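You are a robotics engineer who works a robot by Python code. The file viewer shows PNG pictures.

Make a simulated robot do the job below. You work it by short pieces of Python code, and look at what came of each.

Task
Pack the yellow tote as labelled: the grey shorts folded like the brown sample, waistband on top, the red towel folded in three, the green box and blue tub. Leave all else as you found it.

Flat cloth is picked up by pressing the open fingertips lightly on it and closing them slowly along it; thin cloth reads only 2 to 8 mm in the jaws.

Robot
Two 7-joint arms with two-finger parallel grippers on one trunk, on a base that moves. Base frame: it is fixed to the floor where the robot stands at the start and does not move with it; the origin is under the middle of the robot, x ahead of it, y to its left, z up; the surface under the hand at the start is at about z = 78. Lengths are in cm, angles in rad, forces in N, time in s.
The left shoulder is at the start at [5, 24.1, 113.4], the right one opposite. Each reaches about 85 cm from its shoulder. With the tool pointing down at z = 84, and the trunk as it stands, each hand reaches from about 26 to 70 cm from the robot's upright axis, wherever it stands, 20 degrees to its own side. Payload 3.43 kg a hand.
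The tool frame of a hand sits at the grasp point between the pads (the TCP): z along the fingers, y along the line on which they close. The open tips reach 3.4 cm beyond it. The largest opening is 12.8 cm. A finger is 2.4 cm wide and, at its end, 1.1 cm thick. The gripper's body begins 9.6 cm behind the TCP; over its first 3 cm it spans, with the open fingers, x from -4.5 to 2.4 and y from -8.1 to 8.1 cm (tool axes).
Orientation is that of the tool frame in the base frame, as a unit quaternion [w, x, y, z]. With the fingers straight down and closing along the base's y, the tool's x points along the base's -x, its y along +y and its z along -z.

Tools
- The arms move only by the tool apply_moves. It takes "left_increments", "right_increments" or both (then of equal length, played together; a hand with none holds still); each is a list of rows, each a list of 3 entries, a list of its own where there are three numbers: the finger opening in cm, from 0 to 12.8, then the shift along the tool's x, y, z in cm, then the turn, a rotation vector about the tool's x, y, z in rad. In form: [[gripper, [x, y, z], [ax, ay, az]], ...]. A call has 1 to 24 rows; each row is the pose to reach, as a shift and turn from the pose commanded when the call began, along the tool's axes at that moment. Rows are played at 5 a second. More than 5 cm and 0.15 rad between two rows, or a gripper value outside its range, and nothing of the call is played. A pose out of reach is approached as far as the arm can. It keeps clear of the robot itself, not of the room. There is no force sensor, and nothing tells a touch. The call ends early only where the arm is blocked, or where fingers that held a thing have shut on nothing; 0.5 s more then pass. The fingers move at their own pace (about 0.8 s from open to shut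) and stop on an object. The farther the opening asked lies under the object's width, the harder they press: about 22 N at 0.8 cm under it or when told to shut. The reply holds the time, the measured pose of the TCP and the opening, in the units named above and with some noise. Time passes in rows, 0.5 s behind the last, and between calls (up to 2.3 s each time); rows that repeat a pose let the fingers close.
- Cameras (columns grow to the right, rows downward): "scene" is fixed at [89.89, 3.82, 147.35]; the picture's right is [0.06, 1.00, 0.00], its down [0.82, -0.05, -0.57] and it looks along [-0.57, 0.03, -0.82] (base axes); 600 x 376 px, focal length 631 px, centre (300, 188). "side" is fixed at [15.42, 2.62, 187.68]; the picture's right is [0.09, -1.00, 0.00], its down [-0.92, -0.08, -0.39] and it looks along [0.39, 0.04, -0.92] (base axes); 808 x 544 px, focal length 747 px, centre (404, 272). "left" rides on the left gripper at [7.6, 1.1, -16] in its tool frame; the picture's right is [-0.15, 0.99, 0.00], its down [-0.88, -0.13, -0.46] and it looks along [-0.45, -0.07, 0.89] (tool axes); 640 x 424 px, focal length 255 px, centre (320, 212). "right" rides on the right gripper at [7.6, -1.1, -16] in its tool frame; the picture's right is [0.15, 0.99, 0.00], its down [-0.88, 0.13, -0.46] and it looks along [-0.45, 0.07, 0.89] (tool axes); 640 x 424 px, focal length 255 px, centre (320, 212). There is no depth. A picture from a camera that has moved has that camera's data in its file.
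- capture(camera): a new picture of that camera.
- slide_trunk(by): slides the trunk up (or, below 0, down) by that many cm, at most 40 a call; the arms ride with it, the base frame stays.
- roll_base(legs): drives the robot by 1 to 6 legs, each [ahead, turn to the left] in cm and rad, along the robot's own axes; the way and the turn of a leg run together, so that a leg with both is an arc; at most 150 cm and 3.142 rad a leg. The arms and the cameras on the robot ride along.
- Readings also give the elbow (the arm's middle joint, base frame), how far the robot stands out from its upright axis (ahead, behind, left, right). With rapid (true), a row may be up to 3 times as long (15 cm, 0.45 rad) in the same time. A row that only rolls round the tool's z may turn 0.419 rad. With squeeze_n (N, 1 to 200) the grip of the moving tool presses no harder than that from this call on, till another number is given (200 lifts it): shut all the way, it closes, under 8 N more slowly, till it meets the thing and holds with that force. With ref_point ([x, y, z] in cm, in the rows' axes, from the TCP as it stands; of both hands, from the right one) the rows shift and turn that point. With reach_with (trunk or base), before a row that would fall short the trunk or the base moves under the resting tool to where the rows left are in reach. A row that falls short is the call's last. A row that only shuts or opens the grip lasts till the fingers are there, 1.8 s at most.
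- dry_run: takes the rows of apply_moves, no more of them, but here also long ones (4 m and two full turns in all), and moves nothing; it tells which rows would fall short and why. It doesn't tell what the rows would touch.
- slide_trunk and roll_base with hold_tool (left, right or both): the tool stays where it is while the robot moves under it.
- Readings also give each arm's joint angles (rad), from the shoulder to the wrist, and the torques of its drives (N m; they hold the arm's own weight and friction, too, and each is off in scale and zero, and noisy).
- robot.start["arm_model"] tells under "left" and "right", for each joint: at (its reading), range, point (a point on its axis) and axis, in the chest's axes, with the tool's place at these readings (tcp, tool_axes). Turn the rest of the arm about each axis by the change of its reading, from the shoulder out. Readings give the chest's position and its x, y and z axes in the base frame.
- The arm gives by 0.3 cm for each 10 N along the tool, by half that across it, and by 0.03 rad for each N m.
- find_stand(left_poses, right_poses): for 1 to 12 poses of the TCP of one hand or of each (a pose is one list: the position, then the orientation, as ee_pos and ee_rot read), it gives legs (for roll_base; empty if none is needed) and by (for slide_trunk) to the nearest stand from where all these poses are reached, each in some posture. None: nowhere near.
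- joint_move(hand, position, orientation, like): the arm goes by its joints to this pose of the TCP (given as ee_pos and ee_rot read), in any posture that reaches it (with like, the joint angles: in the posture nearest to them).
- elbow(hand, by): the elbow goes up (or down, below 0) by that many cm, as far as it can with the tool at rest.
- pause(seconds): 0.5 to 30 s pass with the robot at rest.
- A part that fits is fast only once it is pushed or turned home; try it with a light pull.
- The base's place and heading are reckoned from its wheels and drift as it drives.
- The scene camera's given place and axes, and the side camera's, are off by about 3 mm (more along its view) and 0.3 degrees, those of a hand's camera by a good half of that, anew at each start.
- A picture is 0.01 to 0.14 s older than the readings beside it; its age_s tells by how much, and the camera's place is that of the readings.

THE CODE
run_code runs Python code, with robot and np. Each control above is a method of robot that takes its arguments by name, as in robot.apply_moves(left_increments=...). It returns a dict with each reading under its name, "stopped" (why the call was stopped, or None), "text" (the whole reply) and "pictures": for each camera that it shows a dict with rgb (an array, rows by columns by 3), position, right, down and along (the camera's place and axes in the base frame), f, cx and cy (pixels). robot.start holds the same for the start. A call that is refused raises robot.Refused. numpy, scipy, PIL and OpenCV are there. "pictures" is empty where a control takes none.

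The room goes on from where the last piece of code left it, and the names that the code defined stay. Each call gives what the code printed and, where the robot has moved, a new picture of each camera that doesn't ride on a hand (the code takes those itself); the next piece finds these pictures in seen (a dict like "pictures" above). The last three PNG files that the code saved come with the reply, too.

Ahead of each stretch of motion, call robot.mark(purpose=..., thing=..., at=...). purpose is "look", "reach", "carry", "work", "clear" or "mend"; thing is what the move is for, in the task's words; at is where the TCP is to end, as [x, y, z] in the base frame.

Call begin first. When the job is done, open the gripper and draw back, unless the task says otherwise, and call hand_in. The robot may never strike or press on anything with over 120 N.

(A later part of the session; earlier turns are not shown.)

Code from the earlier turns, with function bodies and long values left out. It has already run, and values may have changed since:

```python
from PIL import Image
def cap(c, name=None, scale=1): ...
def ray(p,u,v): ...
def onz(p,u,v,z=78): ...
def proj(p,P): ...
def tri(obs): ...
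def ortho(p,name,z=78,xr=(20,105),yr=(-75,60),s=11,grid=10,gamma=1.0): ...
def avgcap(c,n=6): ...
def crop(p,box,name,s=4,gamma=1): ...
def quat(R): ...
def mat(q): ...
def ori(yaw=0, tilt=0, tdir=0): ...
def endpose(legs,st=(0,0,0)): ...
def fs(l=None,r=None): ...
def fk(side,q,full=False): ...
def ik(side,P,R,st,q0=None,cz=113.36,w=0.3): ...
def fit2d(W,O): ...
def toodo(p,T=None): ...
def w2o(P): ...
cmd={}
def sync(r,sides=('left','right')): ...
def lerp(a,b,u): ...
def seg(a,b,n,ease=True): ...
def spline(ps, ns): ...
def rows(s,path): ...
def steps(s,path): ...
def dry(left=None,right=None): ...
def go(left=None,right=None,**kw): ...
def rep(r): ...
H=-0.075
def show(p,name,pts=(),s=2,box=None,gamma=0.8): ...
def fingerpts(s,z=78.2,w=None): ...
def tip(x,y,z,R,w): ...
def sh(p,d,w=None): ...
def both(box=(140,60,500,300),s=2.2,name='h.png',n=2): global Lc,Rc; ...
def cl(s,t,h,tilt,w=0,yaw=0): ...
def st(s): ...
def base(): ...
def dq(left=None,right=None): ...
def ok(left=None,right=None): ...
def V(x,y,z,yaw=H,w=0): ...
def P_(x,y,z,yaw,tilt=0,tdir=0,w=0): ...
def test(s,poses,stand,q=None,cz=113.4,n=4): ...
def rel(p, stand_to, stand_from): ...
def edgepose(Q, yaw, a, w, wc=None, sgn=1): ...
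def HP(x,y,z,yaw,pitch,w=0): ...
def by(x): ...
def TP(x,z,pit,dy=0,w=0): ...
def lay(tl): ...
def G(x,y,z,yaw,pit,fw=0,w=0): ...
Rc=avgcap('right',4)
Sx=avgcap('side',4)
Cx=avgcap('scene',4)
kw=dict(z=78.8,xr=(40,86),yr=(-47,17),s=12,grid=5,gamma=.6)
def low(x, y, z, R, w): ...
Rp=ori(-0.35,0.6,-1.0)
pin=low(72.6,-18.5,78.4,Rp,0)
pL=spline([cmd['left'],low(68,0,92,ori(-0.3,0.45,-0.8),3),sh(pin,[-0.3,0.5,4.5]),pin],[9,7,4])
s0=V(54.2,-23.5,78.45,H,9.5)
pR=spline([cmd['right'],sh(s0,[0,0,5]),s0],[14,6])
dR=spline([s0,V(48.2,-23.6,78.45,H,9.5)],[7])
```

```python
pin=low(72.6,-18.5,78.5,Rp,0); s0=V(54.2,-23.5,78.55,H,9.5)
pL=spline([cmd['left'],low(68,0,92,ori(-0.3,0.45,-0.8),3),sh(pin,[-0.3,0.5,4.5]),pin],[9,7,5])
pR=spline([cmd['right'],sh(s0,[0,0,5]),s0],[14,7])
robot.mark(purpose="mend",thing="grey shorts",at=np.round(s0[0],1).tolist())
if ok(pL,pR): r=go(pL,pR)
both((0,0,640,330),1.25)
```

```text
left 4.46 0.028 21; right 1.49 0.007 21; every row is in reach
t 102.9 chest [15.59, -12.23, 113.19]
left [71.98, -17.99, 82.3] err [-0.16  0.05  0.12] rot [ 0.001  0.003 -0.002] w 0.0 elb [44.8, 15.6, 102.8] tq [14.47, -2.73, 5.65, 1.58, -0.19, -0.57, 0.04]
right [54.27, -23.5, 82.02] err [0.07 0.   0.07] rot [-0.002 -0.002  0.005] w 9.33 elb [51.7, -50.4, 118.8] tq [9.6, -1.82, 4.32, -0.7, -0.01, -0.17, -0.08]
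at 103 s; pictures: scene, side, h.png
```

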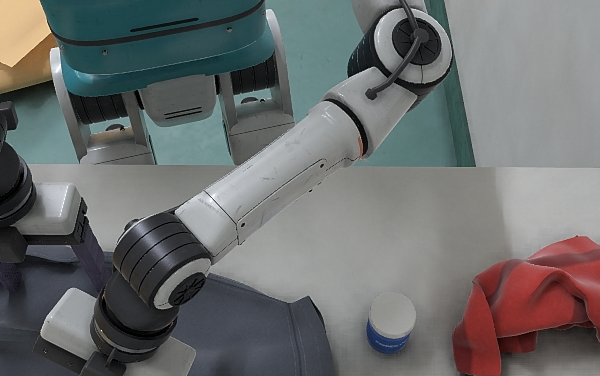

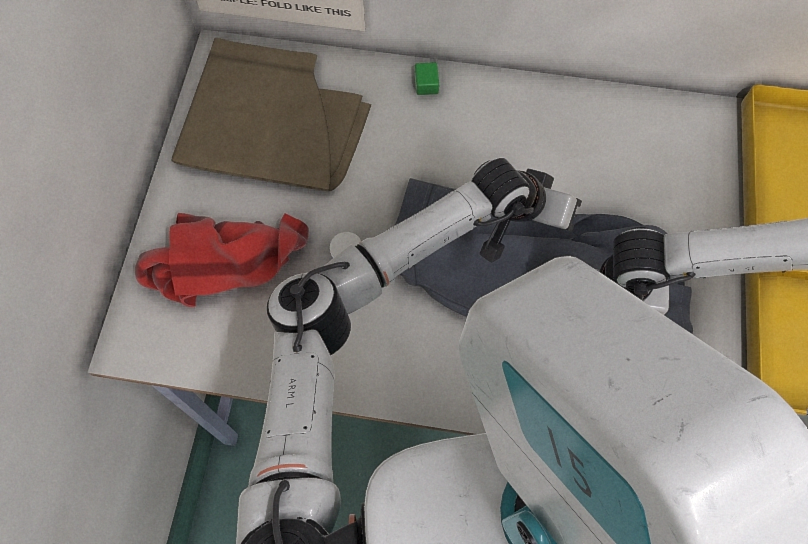

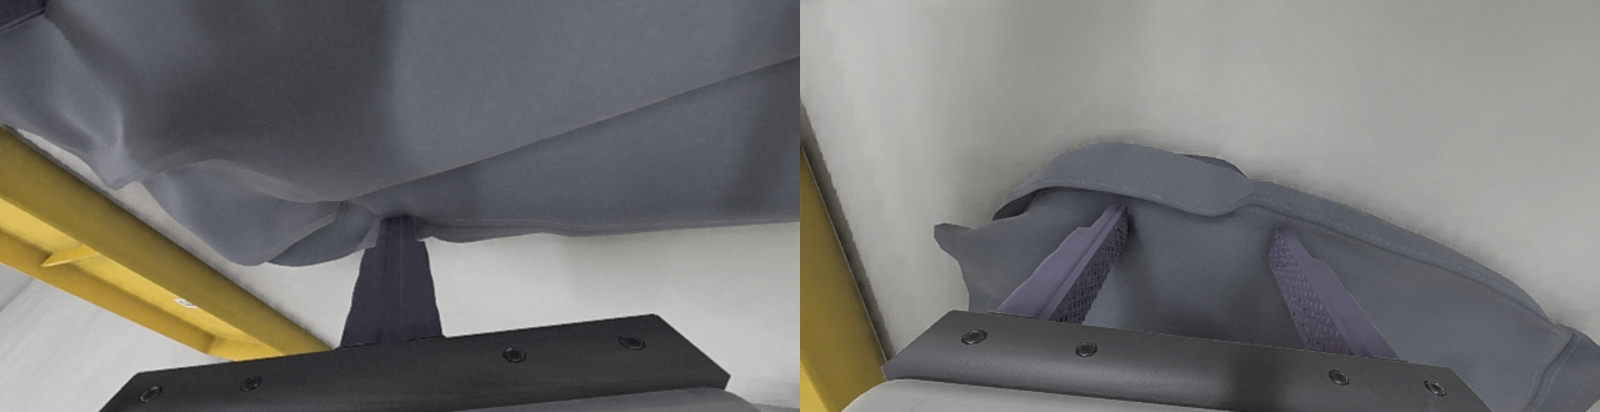

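```python
pin2=sh(pin,[0,0,-0.22]); s1=sh(s0,[0,0,-0.2])
pR=[s1]+seg(s1,sh(s1,[-5,0,0]),7); pL=[pin2]*8
if ok(pL,pR): r=go(pL,pR)
both((0,0,640,330),1.25)
```

```text
left 0.22 0.0 8; right 0.89 0.0 8; every row is in reach
t 105.5 chest [15.6, -12.21, 113.19]
left [72.01, -18.0, 82.12] err [-0.13  0.04  0.16] rot [ 0.001  0.    -0.003] w 0.0 elb [44.8, 15.5, 102.7] tq [14.21, -1.99, 5.17, 1.48, -0.13, -0.25, -0.04]
right [49.49, -23.39, 81.89] err [0.29 0.11 0.14] rot [-0.002 -0.012  0.003] w 9.31 elb [51.8, -50.3, 118.5] tq [6.97, -2.1, 2.64, 1.93, 0.95, -0.19, 0.16]
at 106 s; pictures: scene, side, h.png
```

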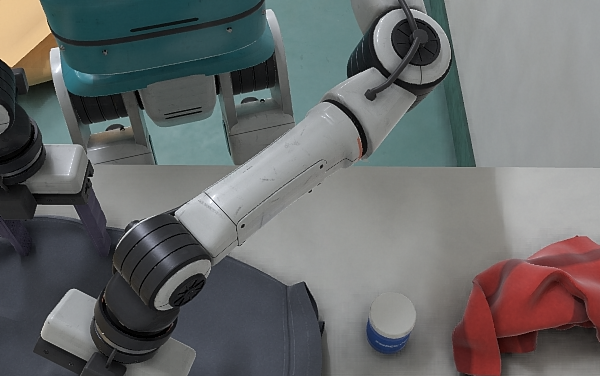

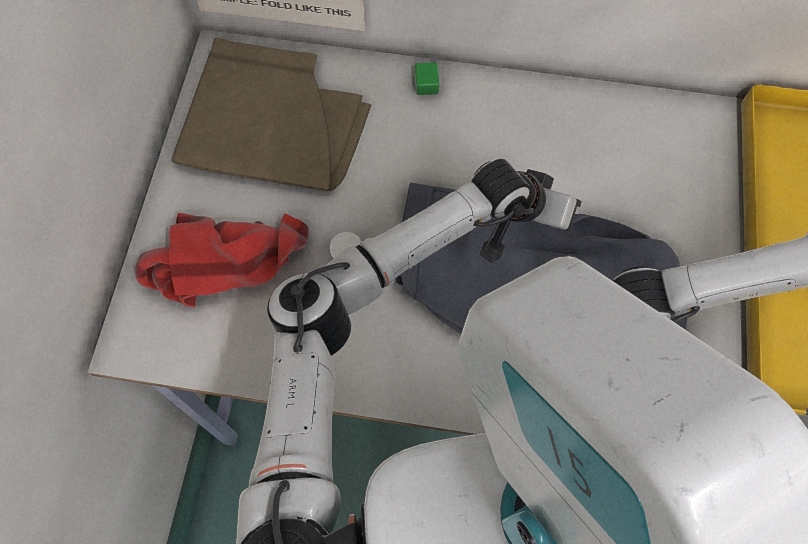

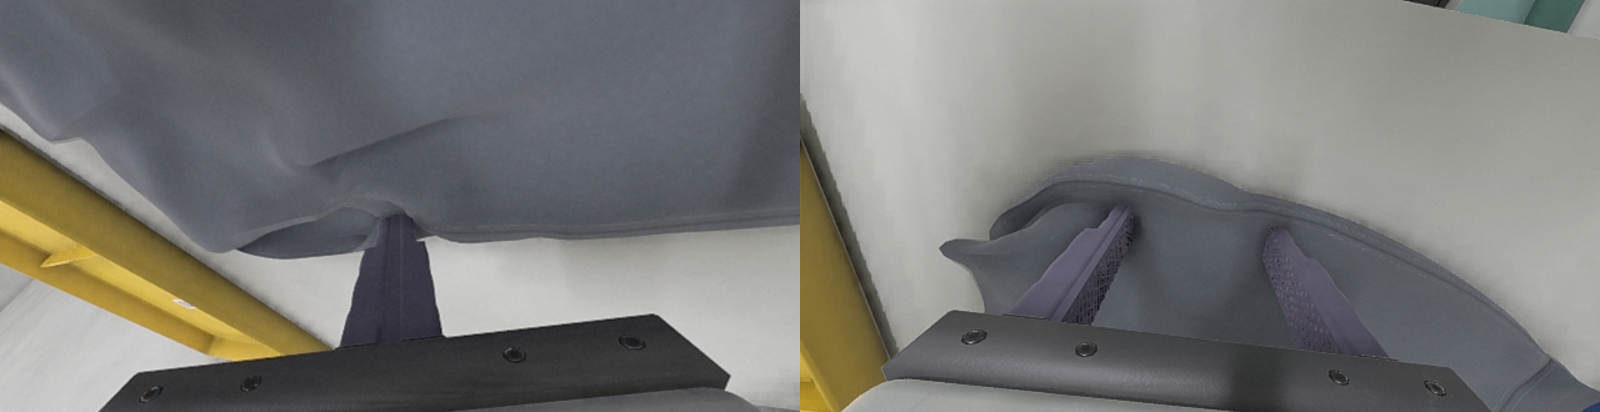

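```python
e1=sh(cmd['right'],[-1.0,0,0.05]); e2=sh(e1,[-1.2,0,0.7]); e3=sh(e2,[-3,0,0.1])
pR=spline([cmd['right'],e1,e2,e3,V(44.5,-27,86,H,8),V(49,-35,94,H,8)],[2,2,3,4,5])
if ok(None,pR): r=go(None,pR)
Rc=avgcap('right',4); crop(Rc,(60,0,600,290),'b.png',2.8,0.6)
ortho(Rc,'a.png',z=78.8,xr=(36,78),yr=(-47,5),s=18,grid=5,gamma=.6)
```

```text
right 2.8 0.0 16; right hand would fall short: row 9, 10, 11, 12, 13, 14, 15 (row 9: joint 4 at its end (1 is at the shoulder); short by 1.9 cm and 0.0 rad; another posture of the arm reaches the last pose; with reach_with the robot looks for a place from which the rows are in reach)
at 106 s; pictures: scene, side, b.png, a.png
```

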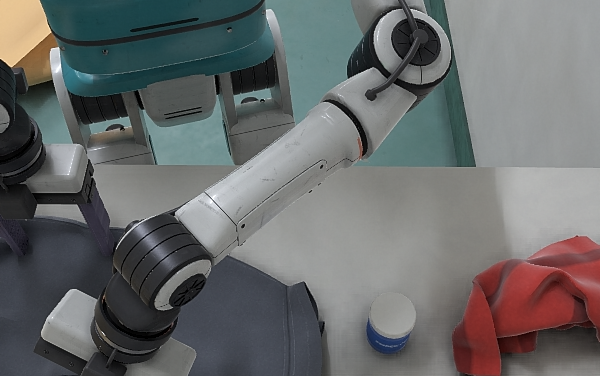

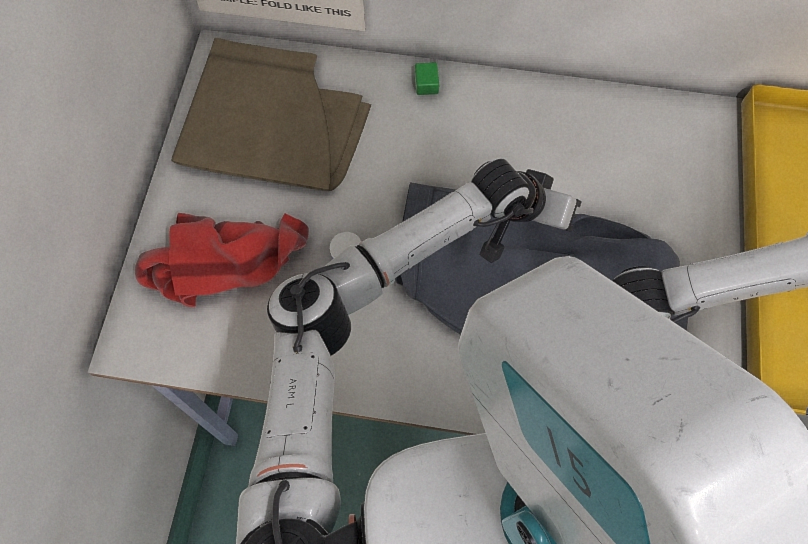

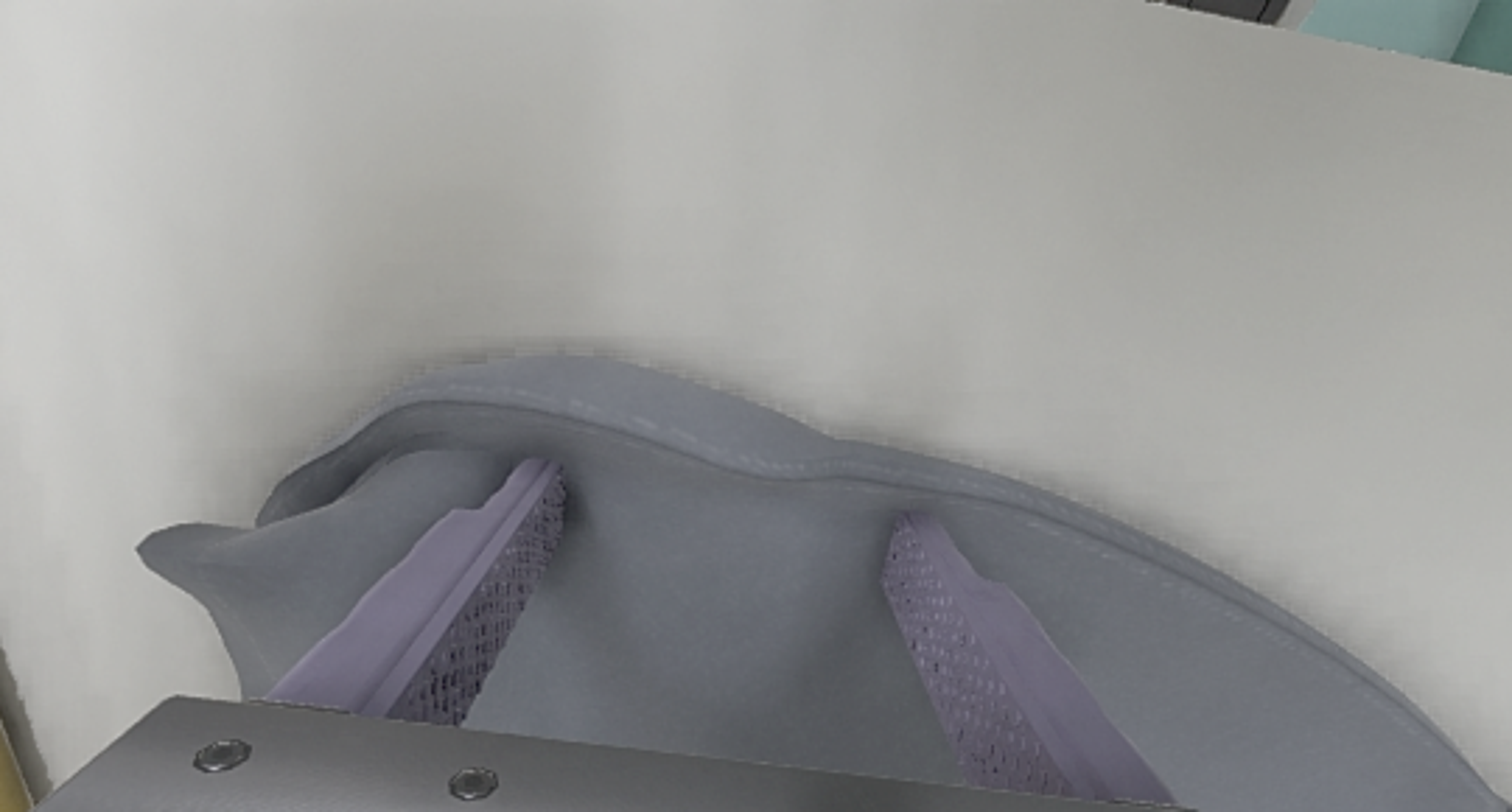

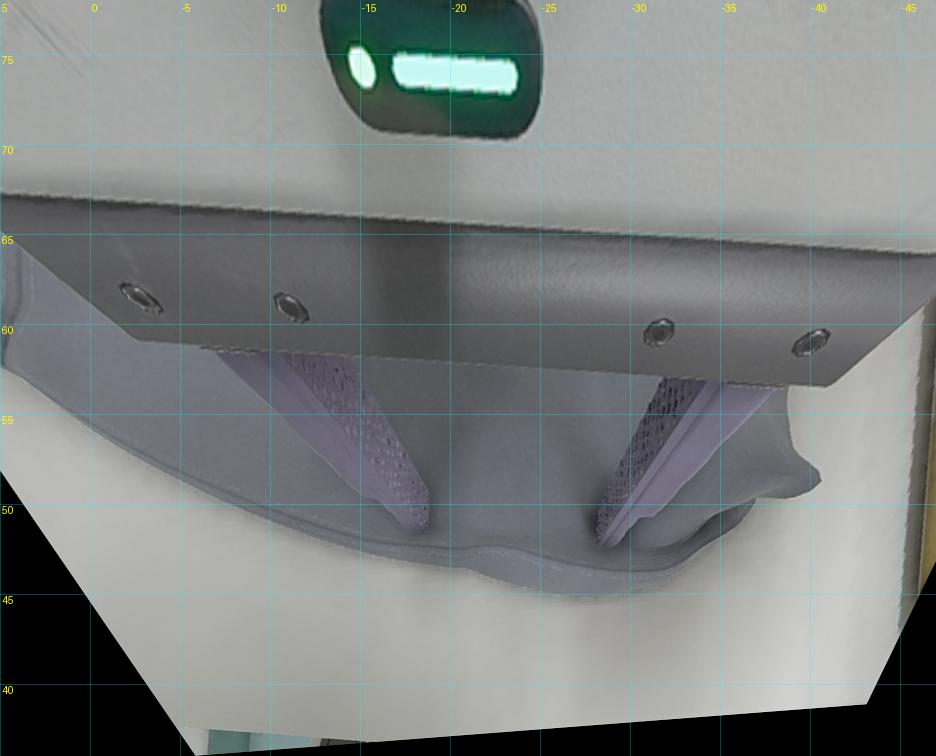

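```python
def Vt(x,y,z,t,w,yaw=H): return tip(x,y,z,ori(yaw,t,yaw),w)
pR=spline([cmd['right'],Vt(47.3,-23.5,78.45,-0.06,9.5),Vt(46.2,-23.5,79.1,-0.14,9.5),Vt(43.5,-23.7,79.2,-0.25,9.5),Vt(46,-29,86,-0.2,8),Vt(52,-38,93,-0.05,8)],[2,2,3,4,5])
if ok(None,pR): r=go(None,pR)
Rc=avgcap('right',4); crop(Rc,(60,0,600,290),'b.png',2.8,0.6)
ortho(Rc,'a.png',z=78.8,xr=(36,78),yr=(-47,5),s=18,grid=5,gamma=.6)
```

```text
right 2.87 0.04 16; every row is in reach
t 109.8 chest [15.6, -12.23, 113.27]
left [72.0, -17.98, 82.1] err [-0.14  0.06  0.14] rot [ 0.001  0.003 -0.002] w 0.0 elb [44.7, 15.5, 102.8] tq [13.46, -3.13, 4.96, 1.39, -0.14, -0.23, 0.04]
right [51.67, -37.99, 96.47] err [ 0.07 -0.02  0.05] rot [0.004 0.002 0.001] w 7.98 elb [37.0, -63.5, 116.7] tq [5.92, -7.3, 4.49, -1.65, -0.11, 0.0, 0.05]
at 110 s; pictures: scene, side, b.png, a.png
```

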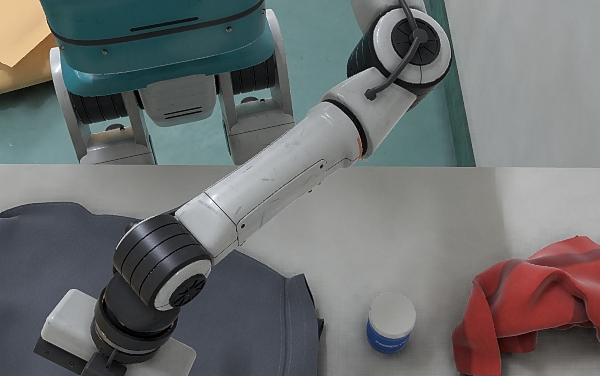

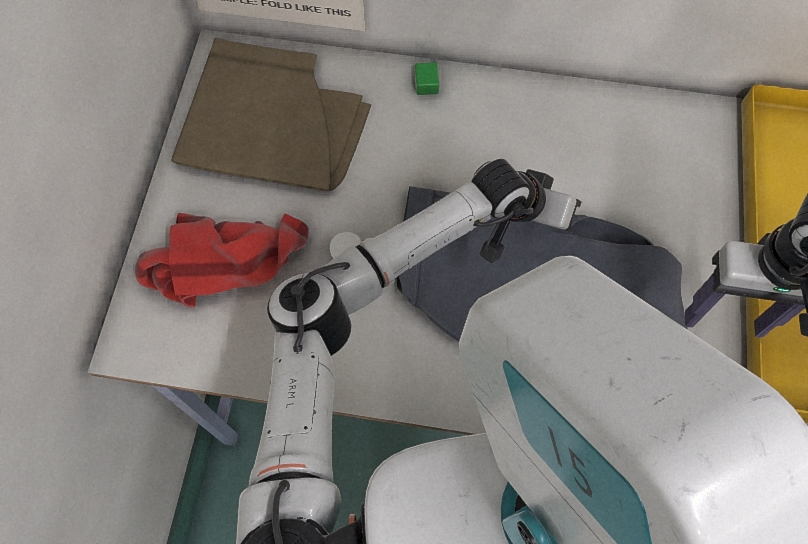

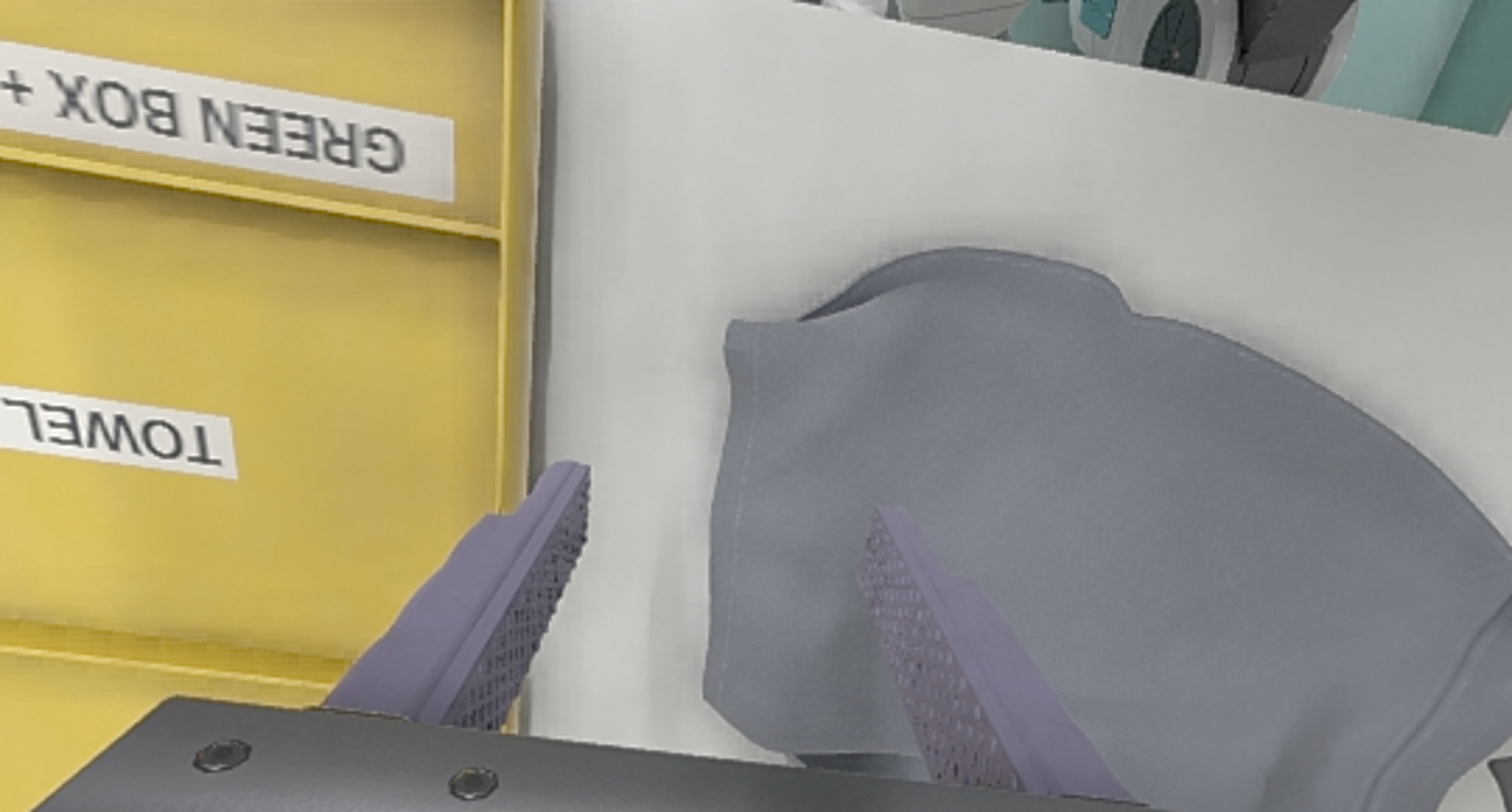

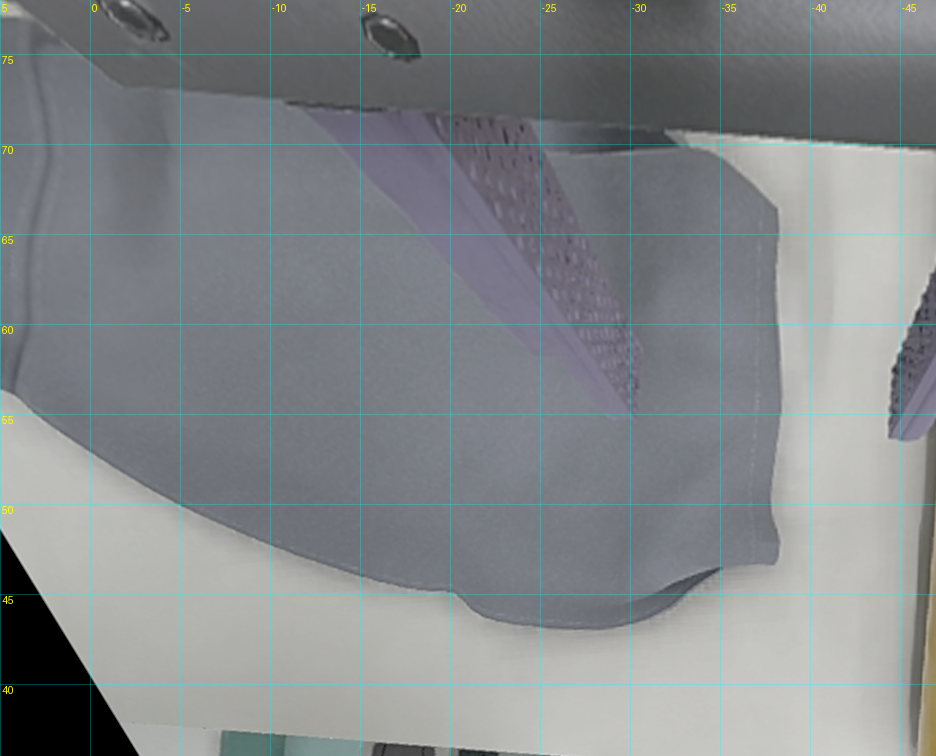

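```python
vL=P_(62,30,98,-0.25,0.35,-0.5,8)
pL=spline([cmd['left'],sh(cmd['left'],[-1,2,6]),P_(68,6,95,-0.3,0.5,-0.8,5),vL],[3,7,7])+[vL]*3
pR=spline([cmd['right'],sh(cmd['right'],[1,3,0.3]),V(58,-16,93,H,6.5),V(62,1.5,89,H,5.8)],[5,8,7])
robot.mark(purpose="reach",thing="grey shorts",at=np.round(pR[-1][0],1).tolist())
if ok(pL,pR): r=go(pL,pR)
Rc=avgcap('right',4);Lc=avgcap('left',4);Sx=avgcap('side',4);Cx=avgcap('scene',4)
kw=dict(z=78.5,xr=(40,86),yr=(-47,17),s=12,grid=5,gamma=.6)
Image.fromarray(np.vstack([np.hstack([np.array(ortho(p,None,**kw)) for p in pp]) for pp in ((toodo(Sx),Rc),(toodo(Cx),Lc))])).save('a.png')
crop(Lc,(0,60,300,300),'b.png',4,0.55)
```

```text
left 4.34 0.028 20; right 2.96 0.006 20; left hand would fall short: row 17, 18, 19, 20 (row 17: joint 7 at its end (1 is at the shoulder); short by 1.9 cm and 0.017 rad; another posture of the arm reaches the last pose; with reach_with the robot looks for a place from which the rows are in reach)
at 110 s; pictures: scene, side, a.png, b.png
```

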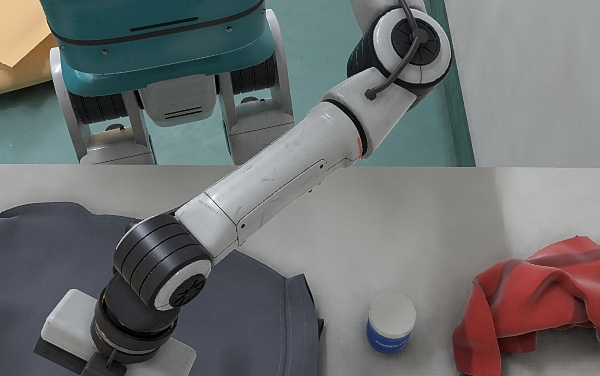

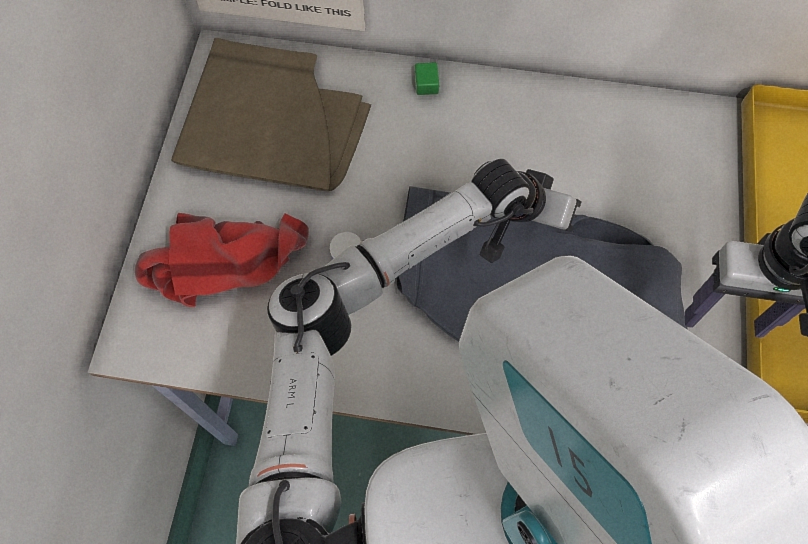

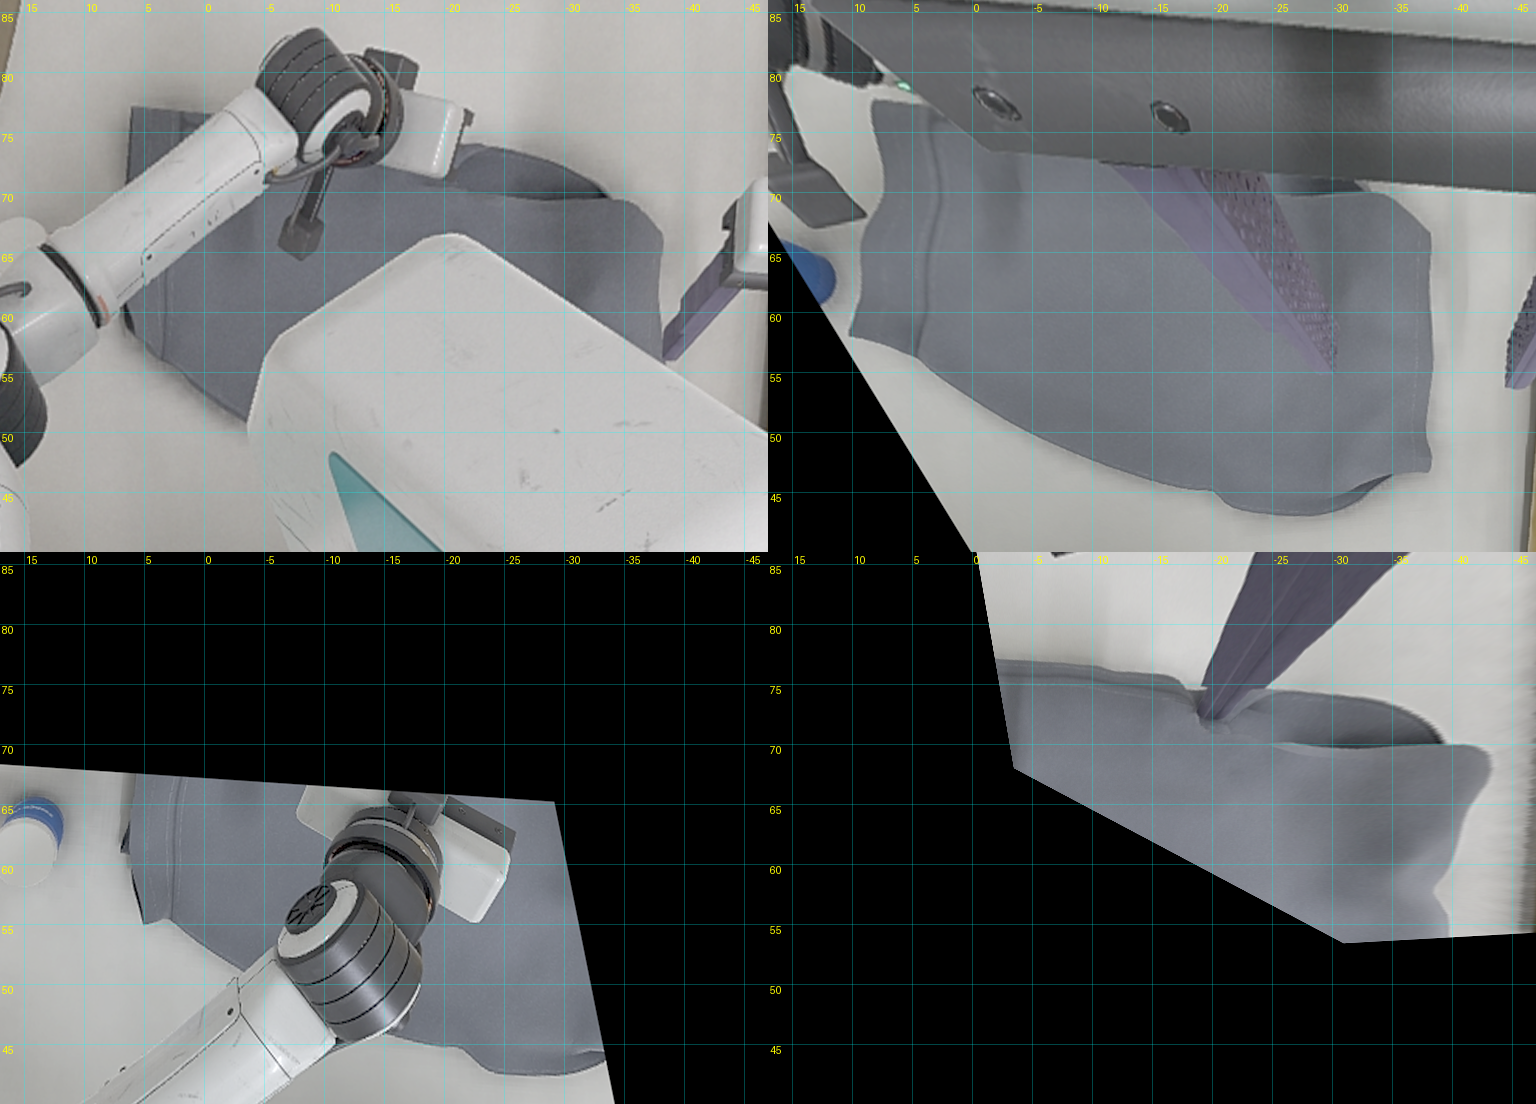

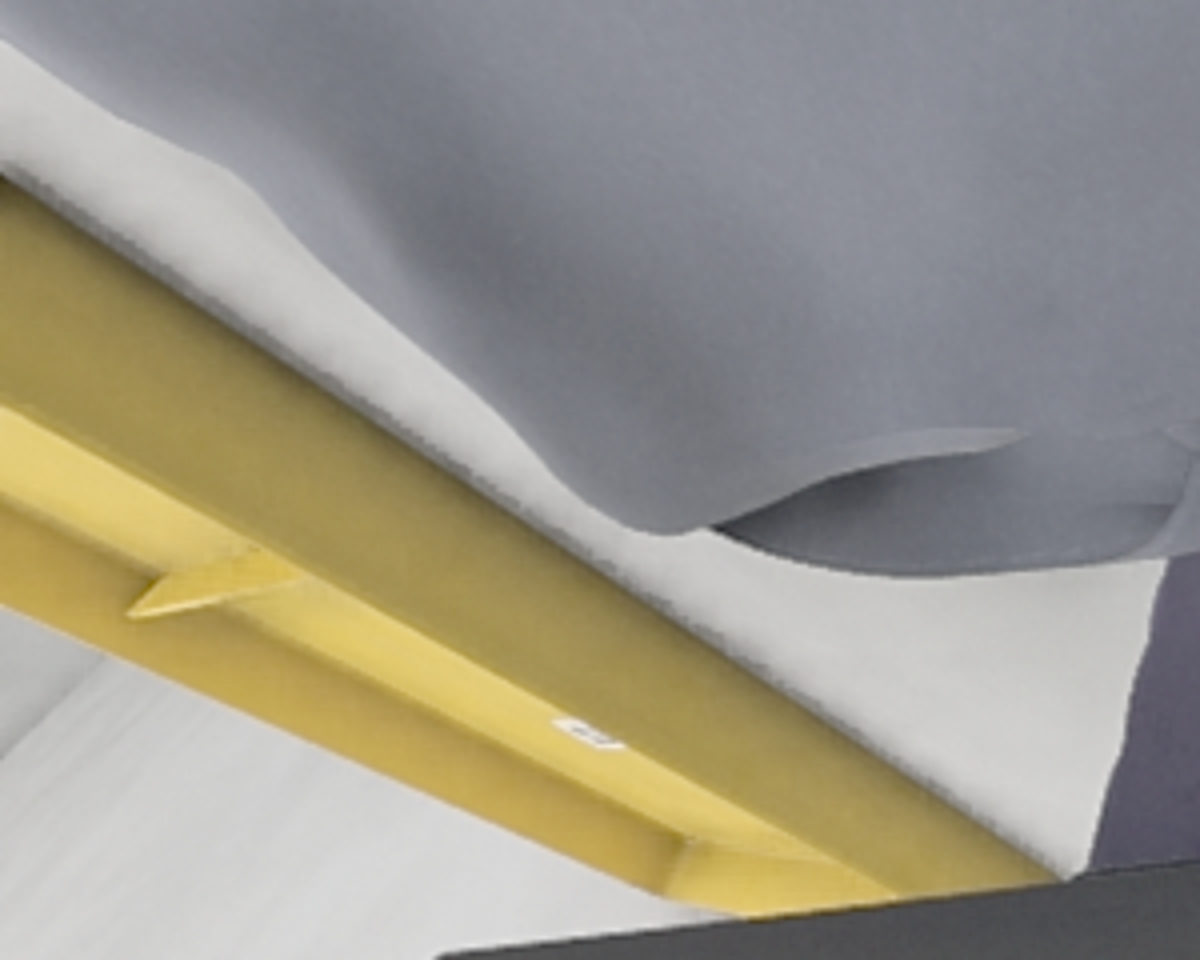

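```python
vL=P_(60,29,96,-0.1,0.25,-0.4,8)
pL=spline([cmd['left'],sh(cmd['left'],[-1,2,6]),P_(68,6,95,-0.25,0.45,-0.7,5),vL],[3,7,7])+[vL]*3
pR=spline([cmd['right'],sh(cmd['right'],[1,3,0.3]),V(58,-16,93,H,6.5),V(64,1,89,H,5.8)],[5,8,7])
if ok(pL,pR): r=go(pL,pR)
Rc=avgcap('right',4);Lc=avgcap('left',4);Sx=avgcap('side',4);Cx=avgcap('scene',4)
kw=dict(z=78.5,xr=(40,86),yr=(-47,17),s=12,grid=5,gamma=.6)
Image.fromarray(np.vstack([np.hstack([np.array(ortho(p,None,**kw)) for p in pp]) for pp in ((toodo(Sx),Rc),(toodo(Cx),Lc))])).save('a.png')
crop(Lc,(0,40,300,280),'b.png',4.5,0.55)
```

```text
left 4.31 0.037 20; right 2.96 0.006 20; every row is in reach
t 114.4 chest [15.62, -12.24, 113.22]
left [59.07, 29.32, 99.4] err [-0.16 -0.01  0.11] rot [-0.001  0.     0.001] w 7.96 elb [26.8, 41.4, 113.0] tq [11.46, -0.47, 7.11, -0.56, -0.02, -0.3, -0.02]
right [63.94, 0.99, 92.33] err [-0.06 -0.01 -0.07] rot [-0.004  0.002  0.001] w 5.8 elb [54.4, -27.0, 121.0] tq [15.21, 3.03, 5.09, -2.44, -0.09, -0.09, 0.02]
at 114 s; pictures: scene, side, a.png, b.png
```

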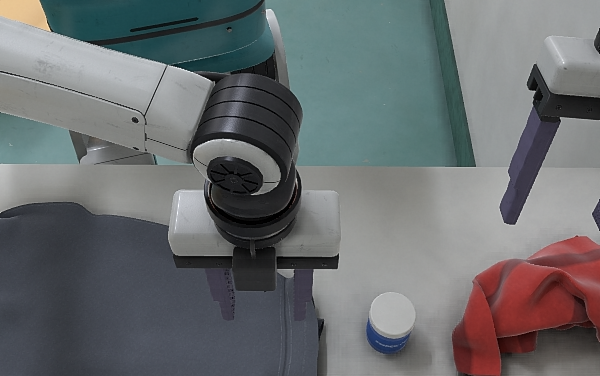

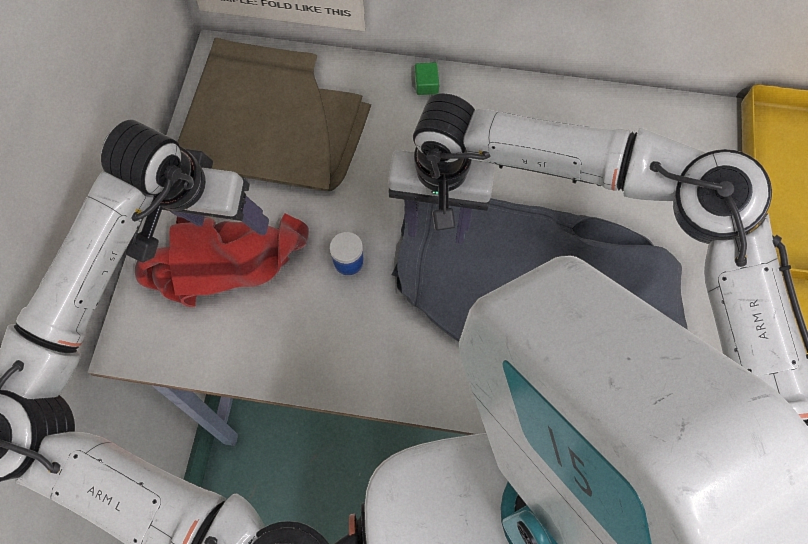

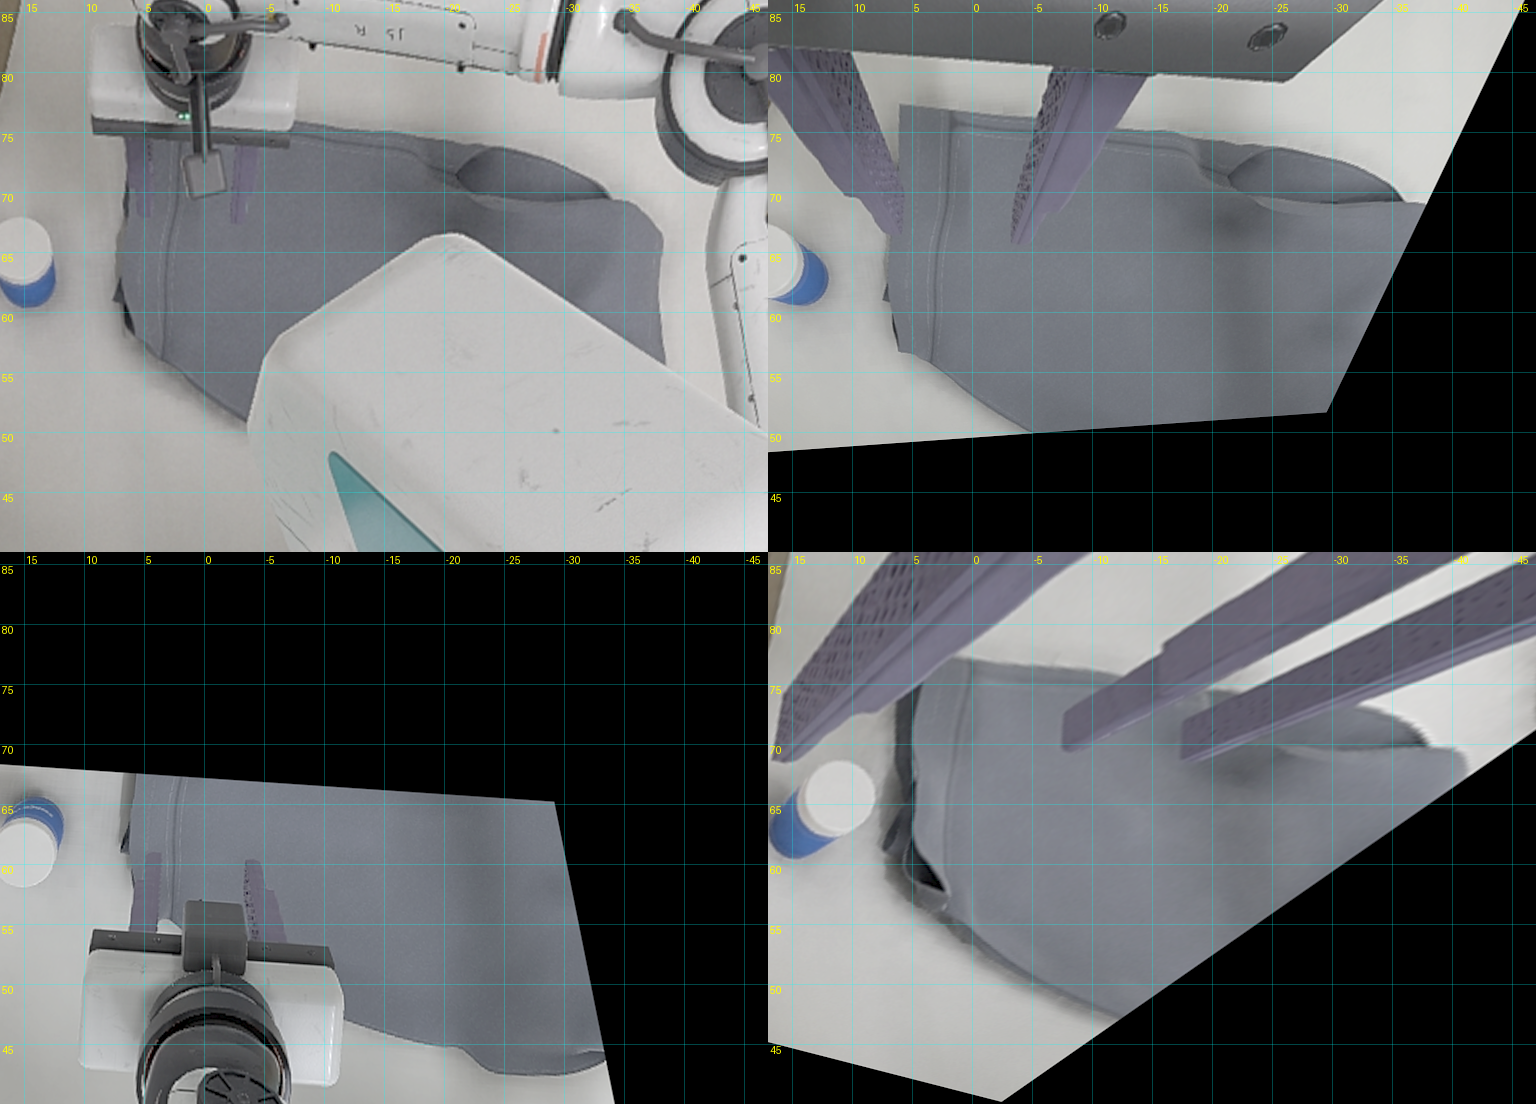

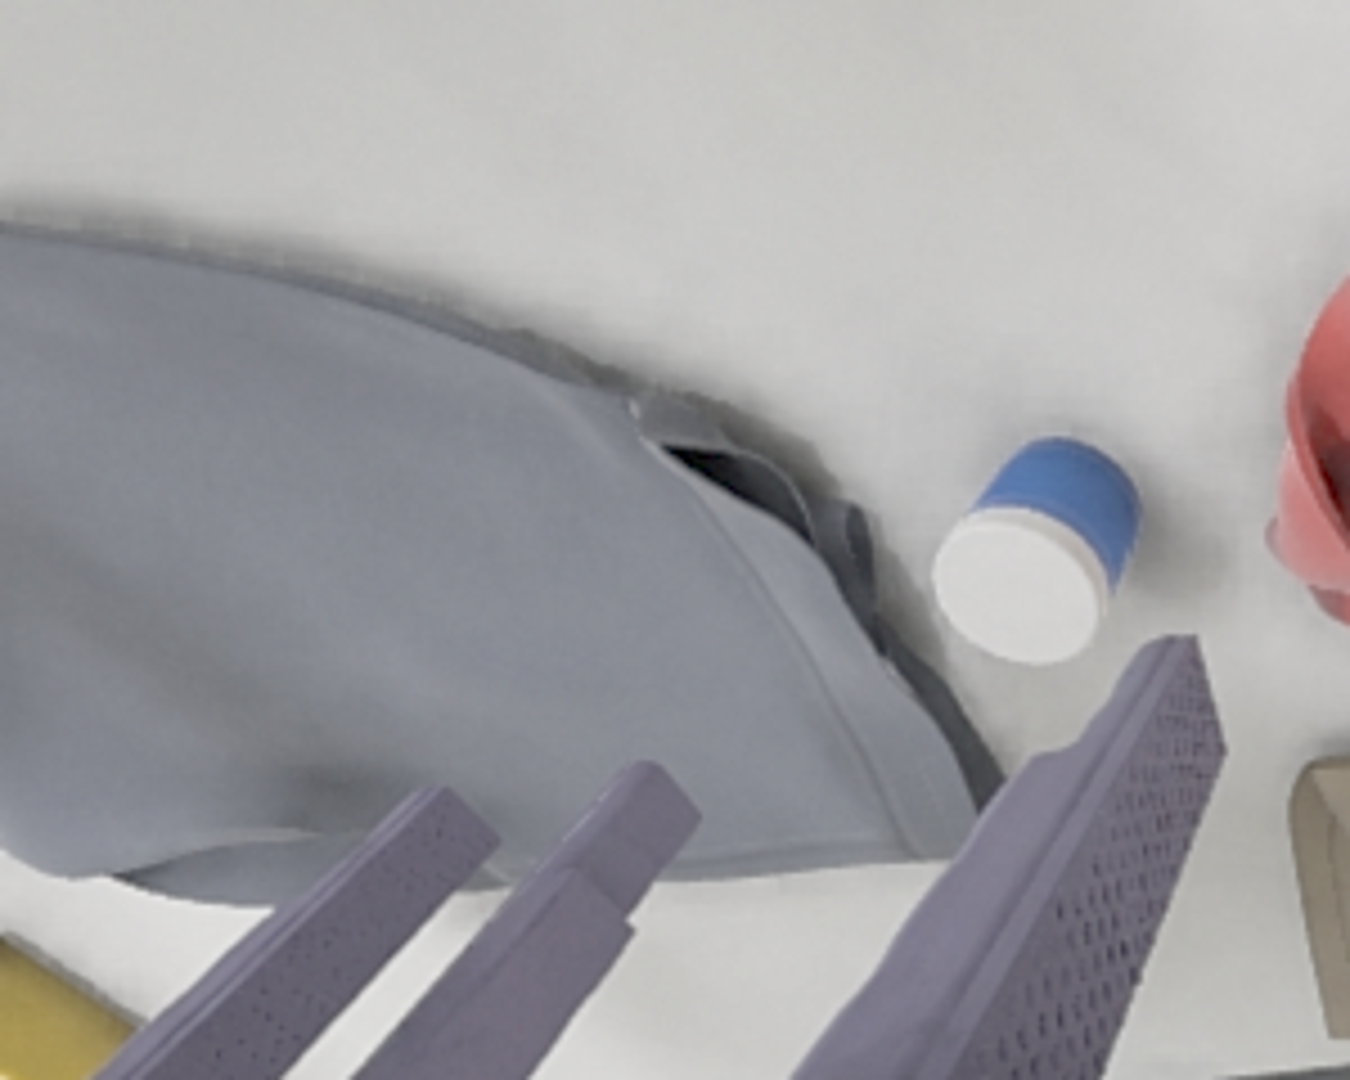

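```python
Q=np.array([64.3,1.5,78.33]); g0=edgepose(Q,H,0.08,5.8)
pR=spline([cmd['right'],sh(g0,[0,0,3]),g0],[4,5])
robot.mark(purpose="reach",thing="grey shorts",at=np.round(g0[0],1).tolist())
if ok(None,pR):
    r=go(None,pR)
    ws=np.linspace(5.8,1.5,9)[1:]
    pR=[edgepose(Q-[0,0,0.03],H,0.08+0.04*(i+1)/8,min(5.8,w+0.3),w) for i,w in enumerate(ws)]
    pR+= [sh(pR[-1],[0,-0.1,0],0.6),sh(pR[-1],[0,-0.1,0],0),sh(pR[-1],[0,-0.1,0],0)]
    e=r['right_ee_pos'][2]-g0[0][2]
    if 0.08<e<0.6: r=go(None,pR)
Lc=avgcap('left',3);Rc=avgcap('right',3); crop(Lc,(40,80,280,280),'a.png',4,0.5); crop(Rc,(200,80,440,260),'b.png',4,0.6)
```

```text
right 2.85 0.02 9; every row is in reach
t 116.5 chest [15.58, -12.25, 113.23]
left [59.06, 29.35, 99.38] err [-0.17  0.02  0.09] rot [-0.001  0.     0.001] w 7.96 elb [26.8, 41.4, 113.0] tq [10.94, 0.27, 6.75, -0.29, -0.09, -0.32, -0.04]
right [64.55, 4.64, 81.66] err [ 0.01 -0.01  0.17] rot [ 0.004 -0.001 -0.001] w 5.77 elb [52.6, -19.9, 113.3] tq [13.06, 1.0, 3.06, -1.81, -0.25, -0.4, -0.06]
t 119.0 chest [15.59, -12.22, 113.27]
left [59.06, 29.37, 99.36] err [-0.17  0.04  0.07] rot [-0.003  0.     0.001] w 7.96 elb [26.8, 41.4, 113.0] tq [12.2, -0.56, 6.79, -0.19, -0.05, -0.36, 0.03]
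right [64.41, 2.82, 81.8] err [0.01 0.12 0.23] rot [ 0.006 -0.001 -0.001] w 0.83 elb [53.0, -20.7, 114.1] tq [12.9, 1.83, 2.77, -2.58, -0.19, 0.65, -0.06]
at 119 s; pictures: scene, side, a.png, b.png
```

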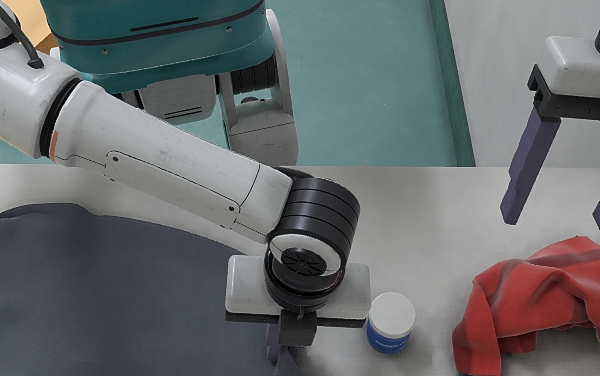

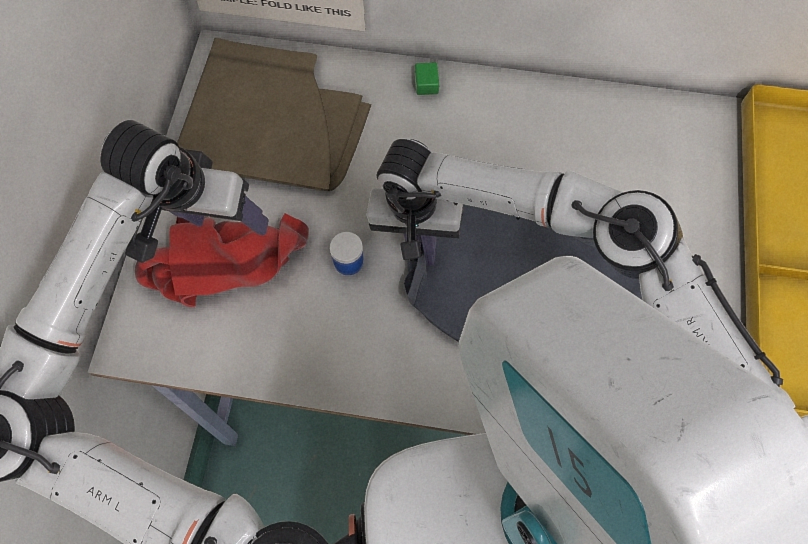

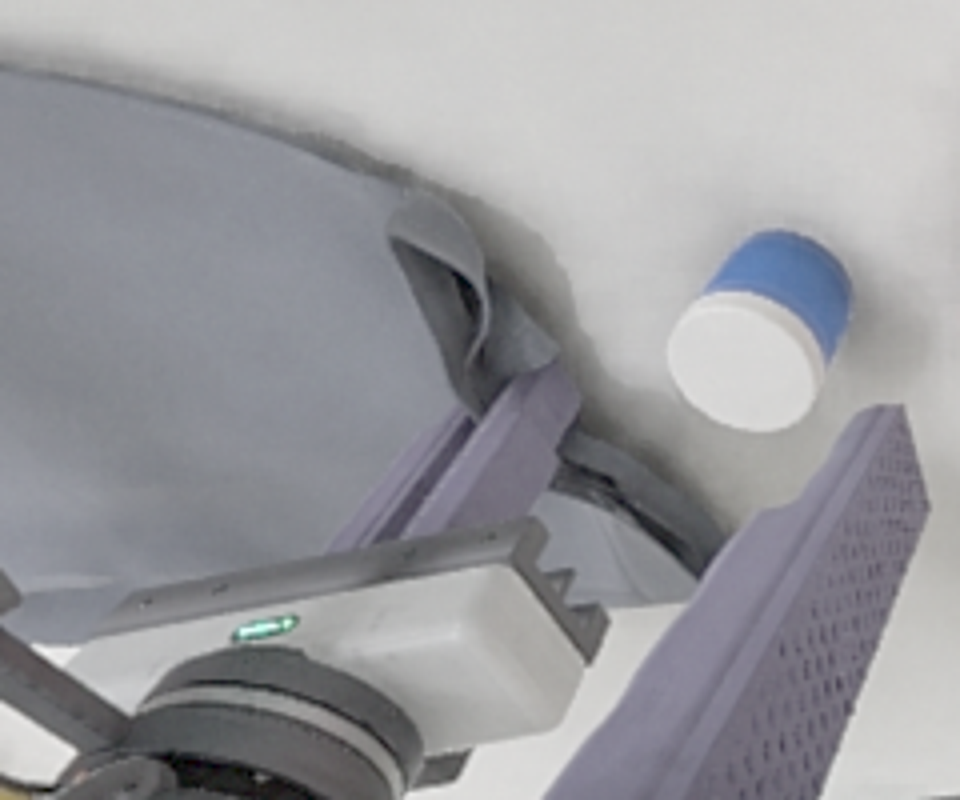

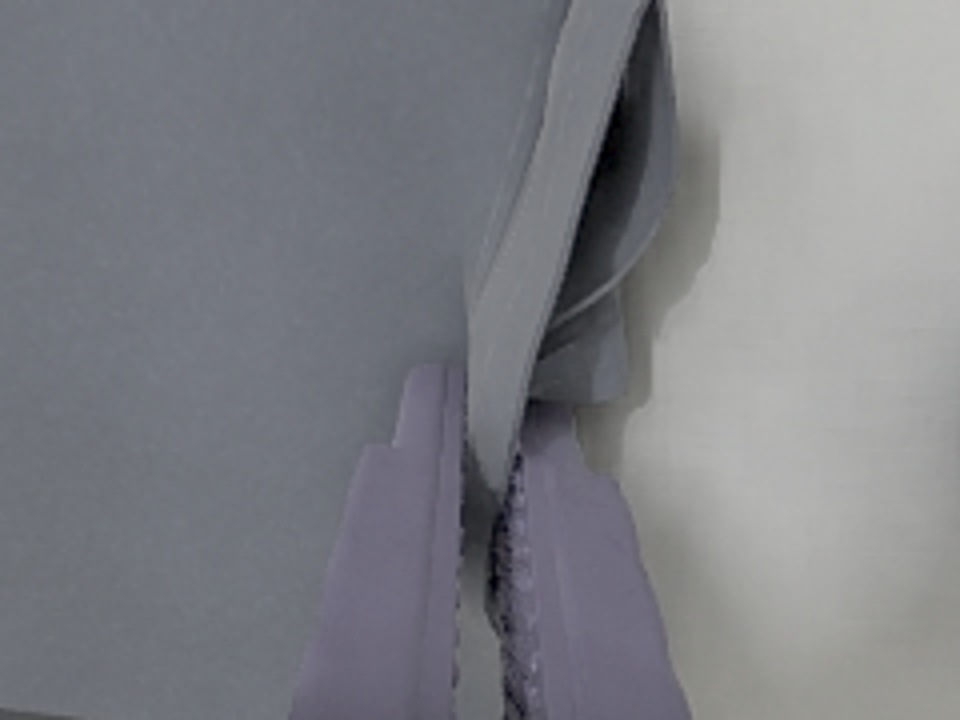

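```python
pR=spline([cmd['right'],sh(cmd['right'],[0,-0.5,2]),G(63.7,-5,88,H,0),G(62.8,-13,94.5,H,0.12)],[2,5,5])
robot.mark(purpose="work",thing="grey shorts",at=[59.7,-42,85])
if ok(None,pR): r=go(None,pR)
Lc=avgcap('left',3);Rc=avgcap('right',3);Cx=avgcap('scene',3); crop(Cx,(0,100,400,376),'a.png',3,0.55); crop(Rc,(100,0,540,300),'b.png',3,0.6); crop(Lc,(0,60,300,300),'c.png',3,0.55)
```

```text
right 2.46 0.024 12; every row is in reach
t 121.9 chest [15.63, -12.22, 113.24]
left [59.09, 29.39, 99.34] err [-0.14  0.06  0.05] rot [-0.002  0.002  0.001] w 7.96 elb [26.8, 41.4, 112.9] tq [11.8, -0.5, 6.85, -0.21, -0.16, -0.29, 0.0]
right [62.82, -13.37, 97.82] err [ 0.05  0.04 -0.06] rot [0.    0.004 0.001] w 0.78 elb [52.6, -44.4, 124.7] tq [13.64, -0.55, 5.66, -3.21, 0.05, 0.0, -0.07]
at 122 s; pictures: scene, side, a.png, b.png, c.png
```

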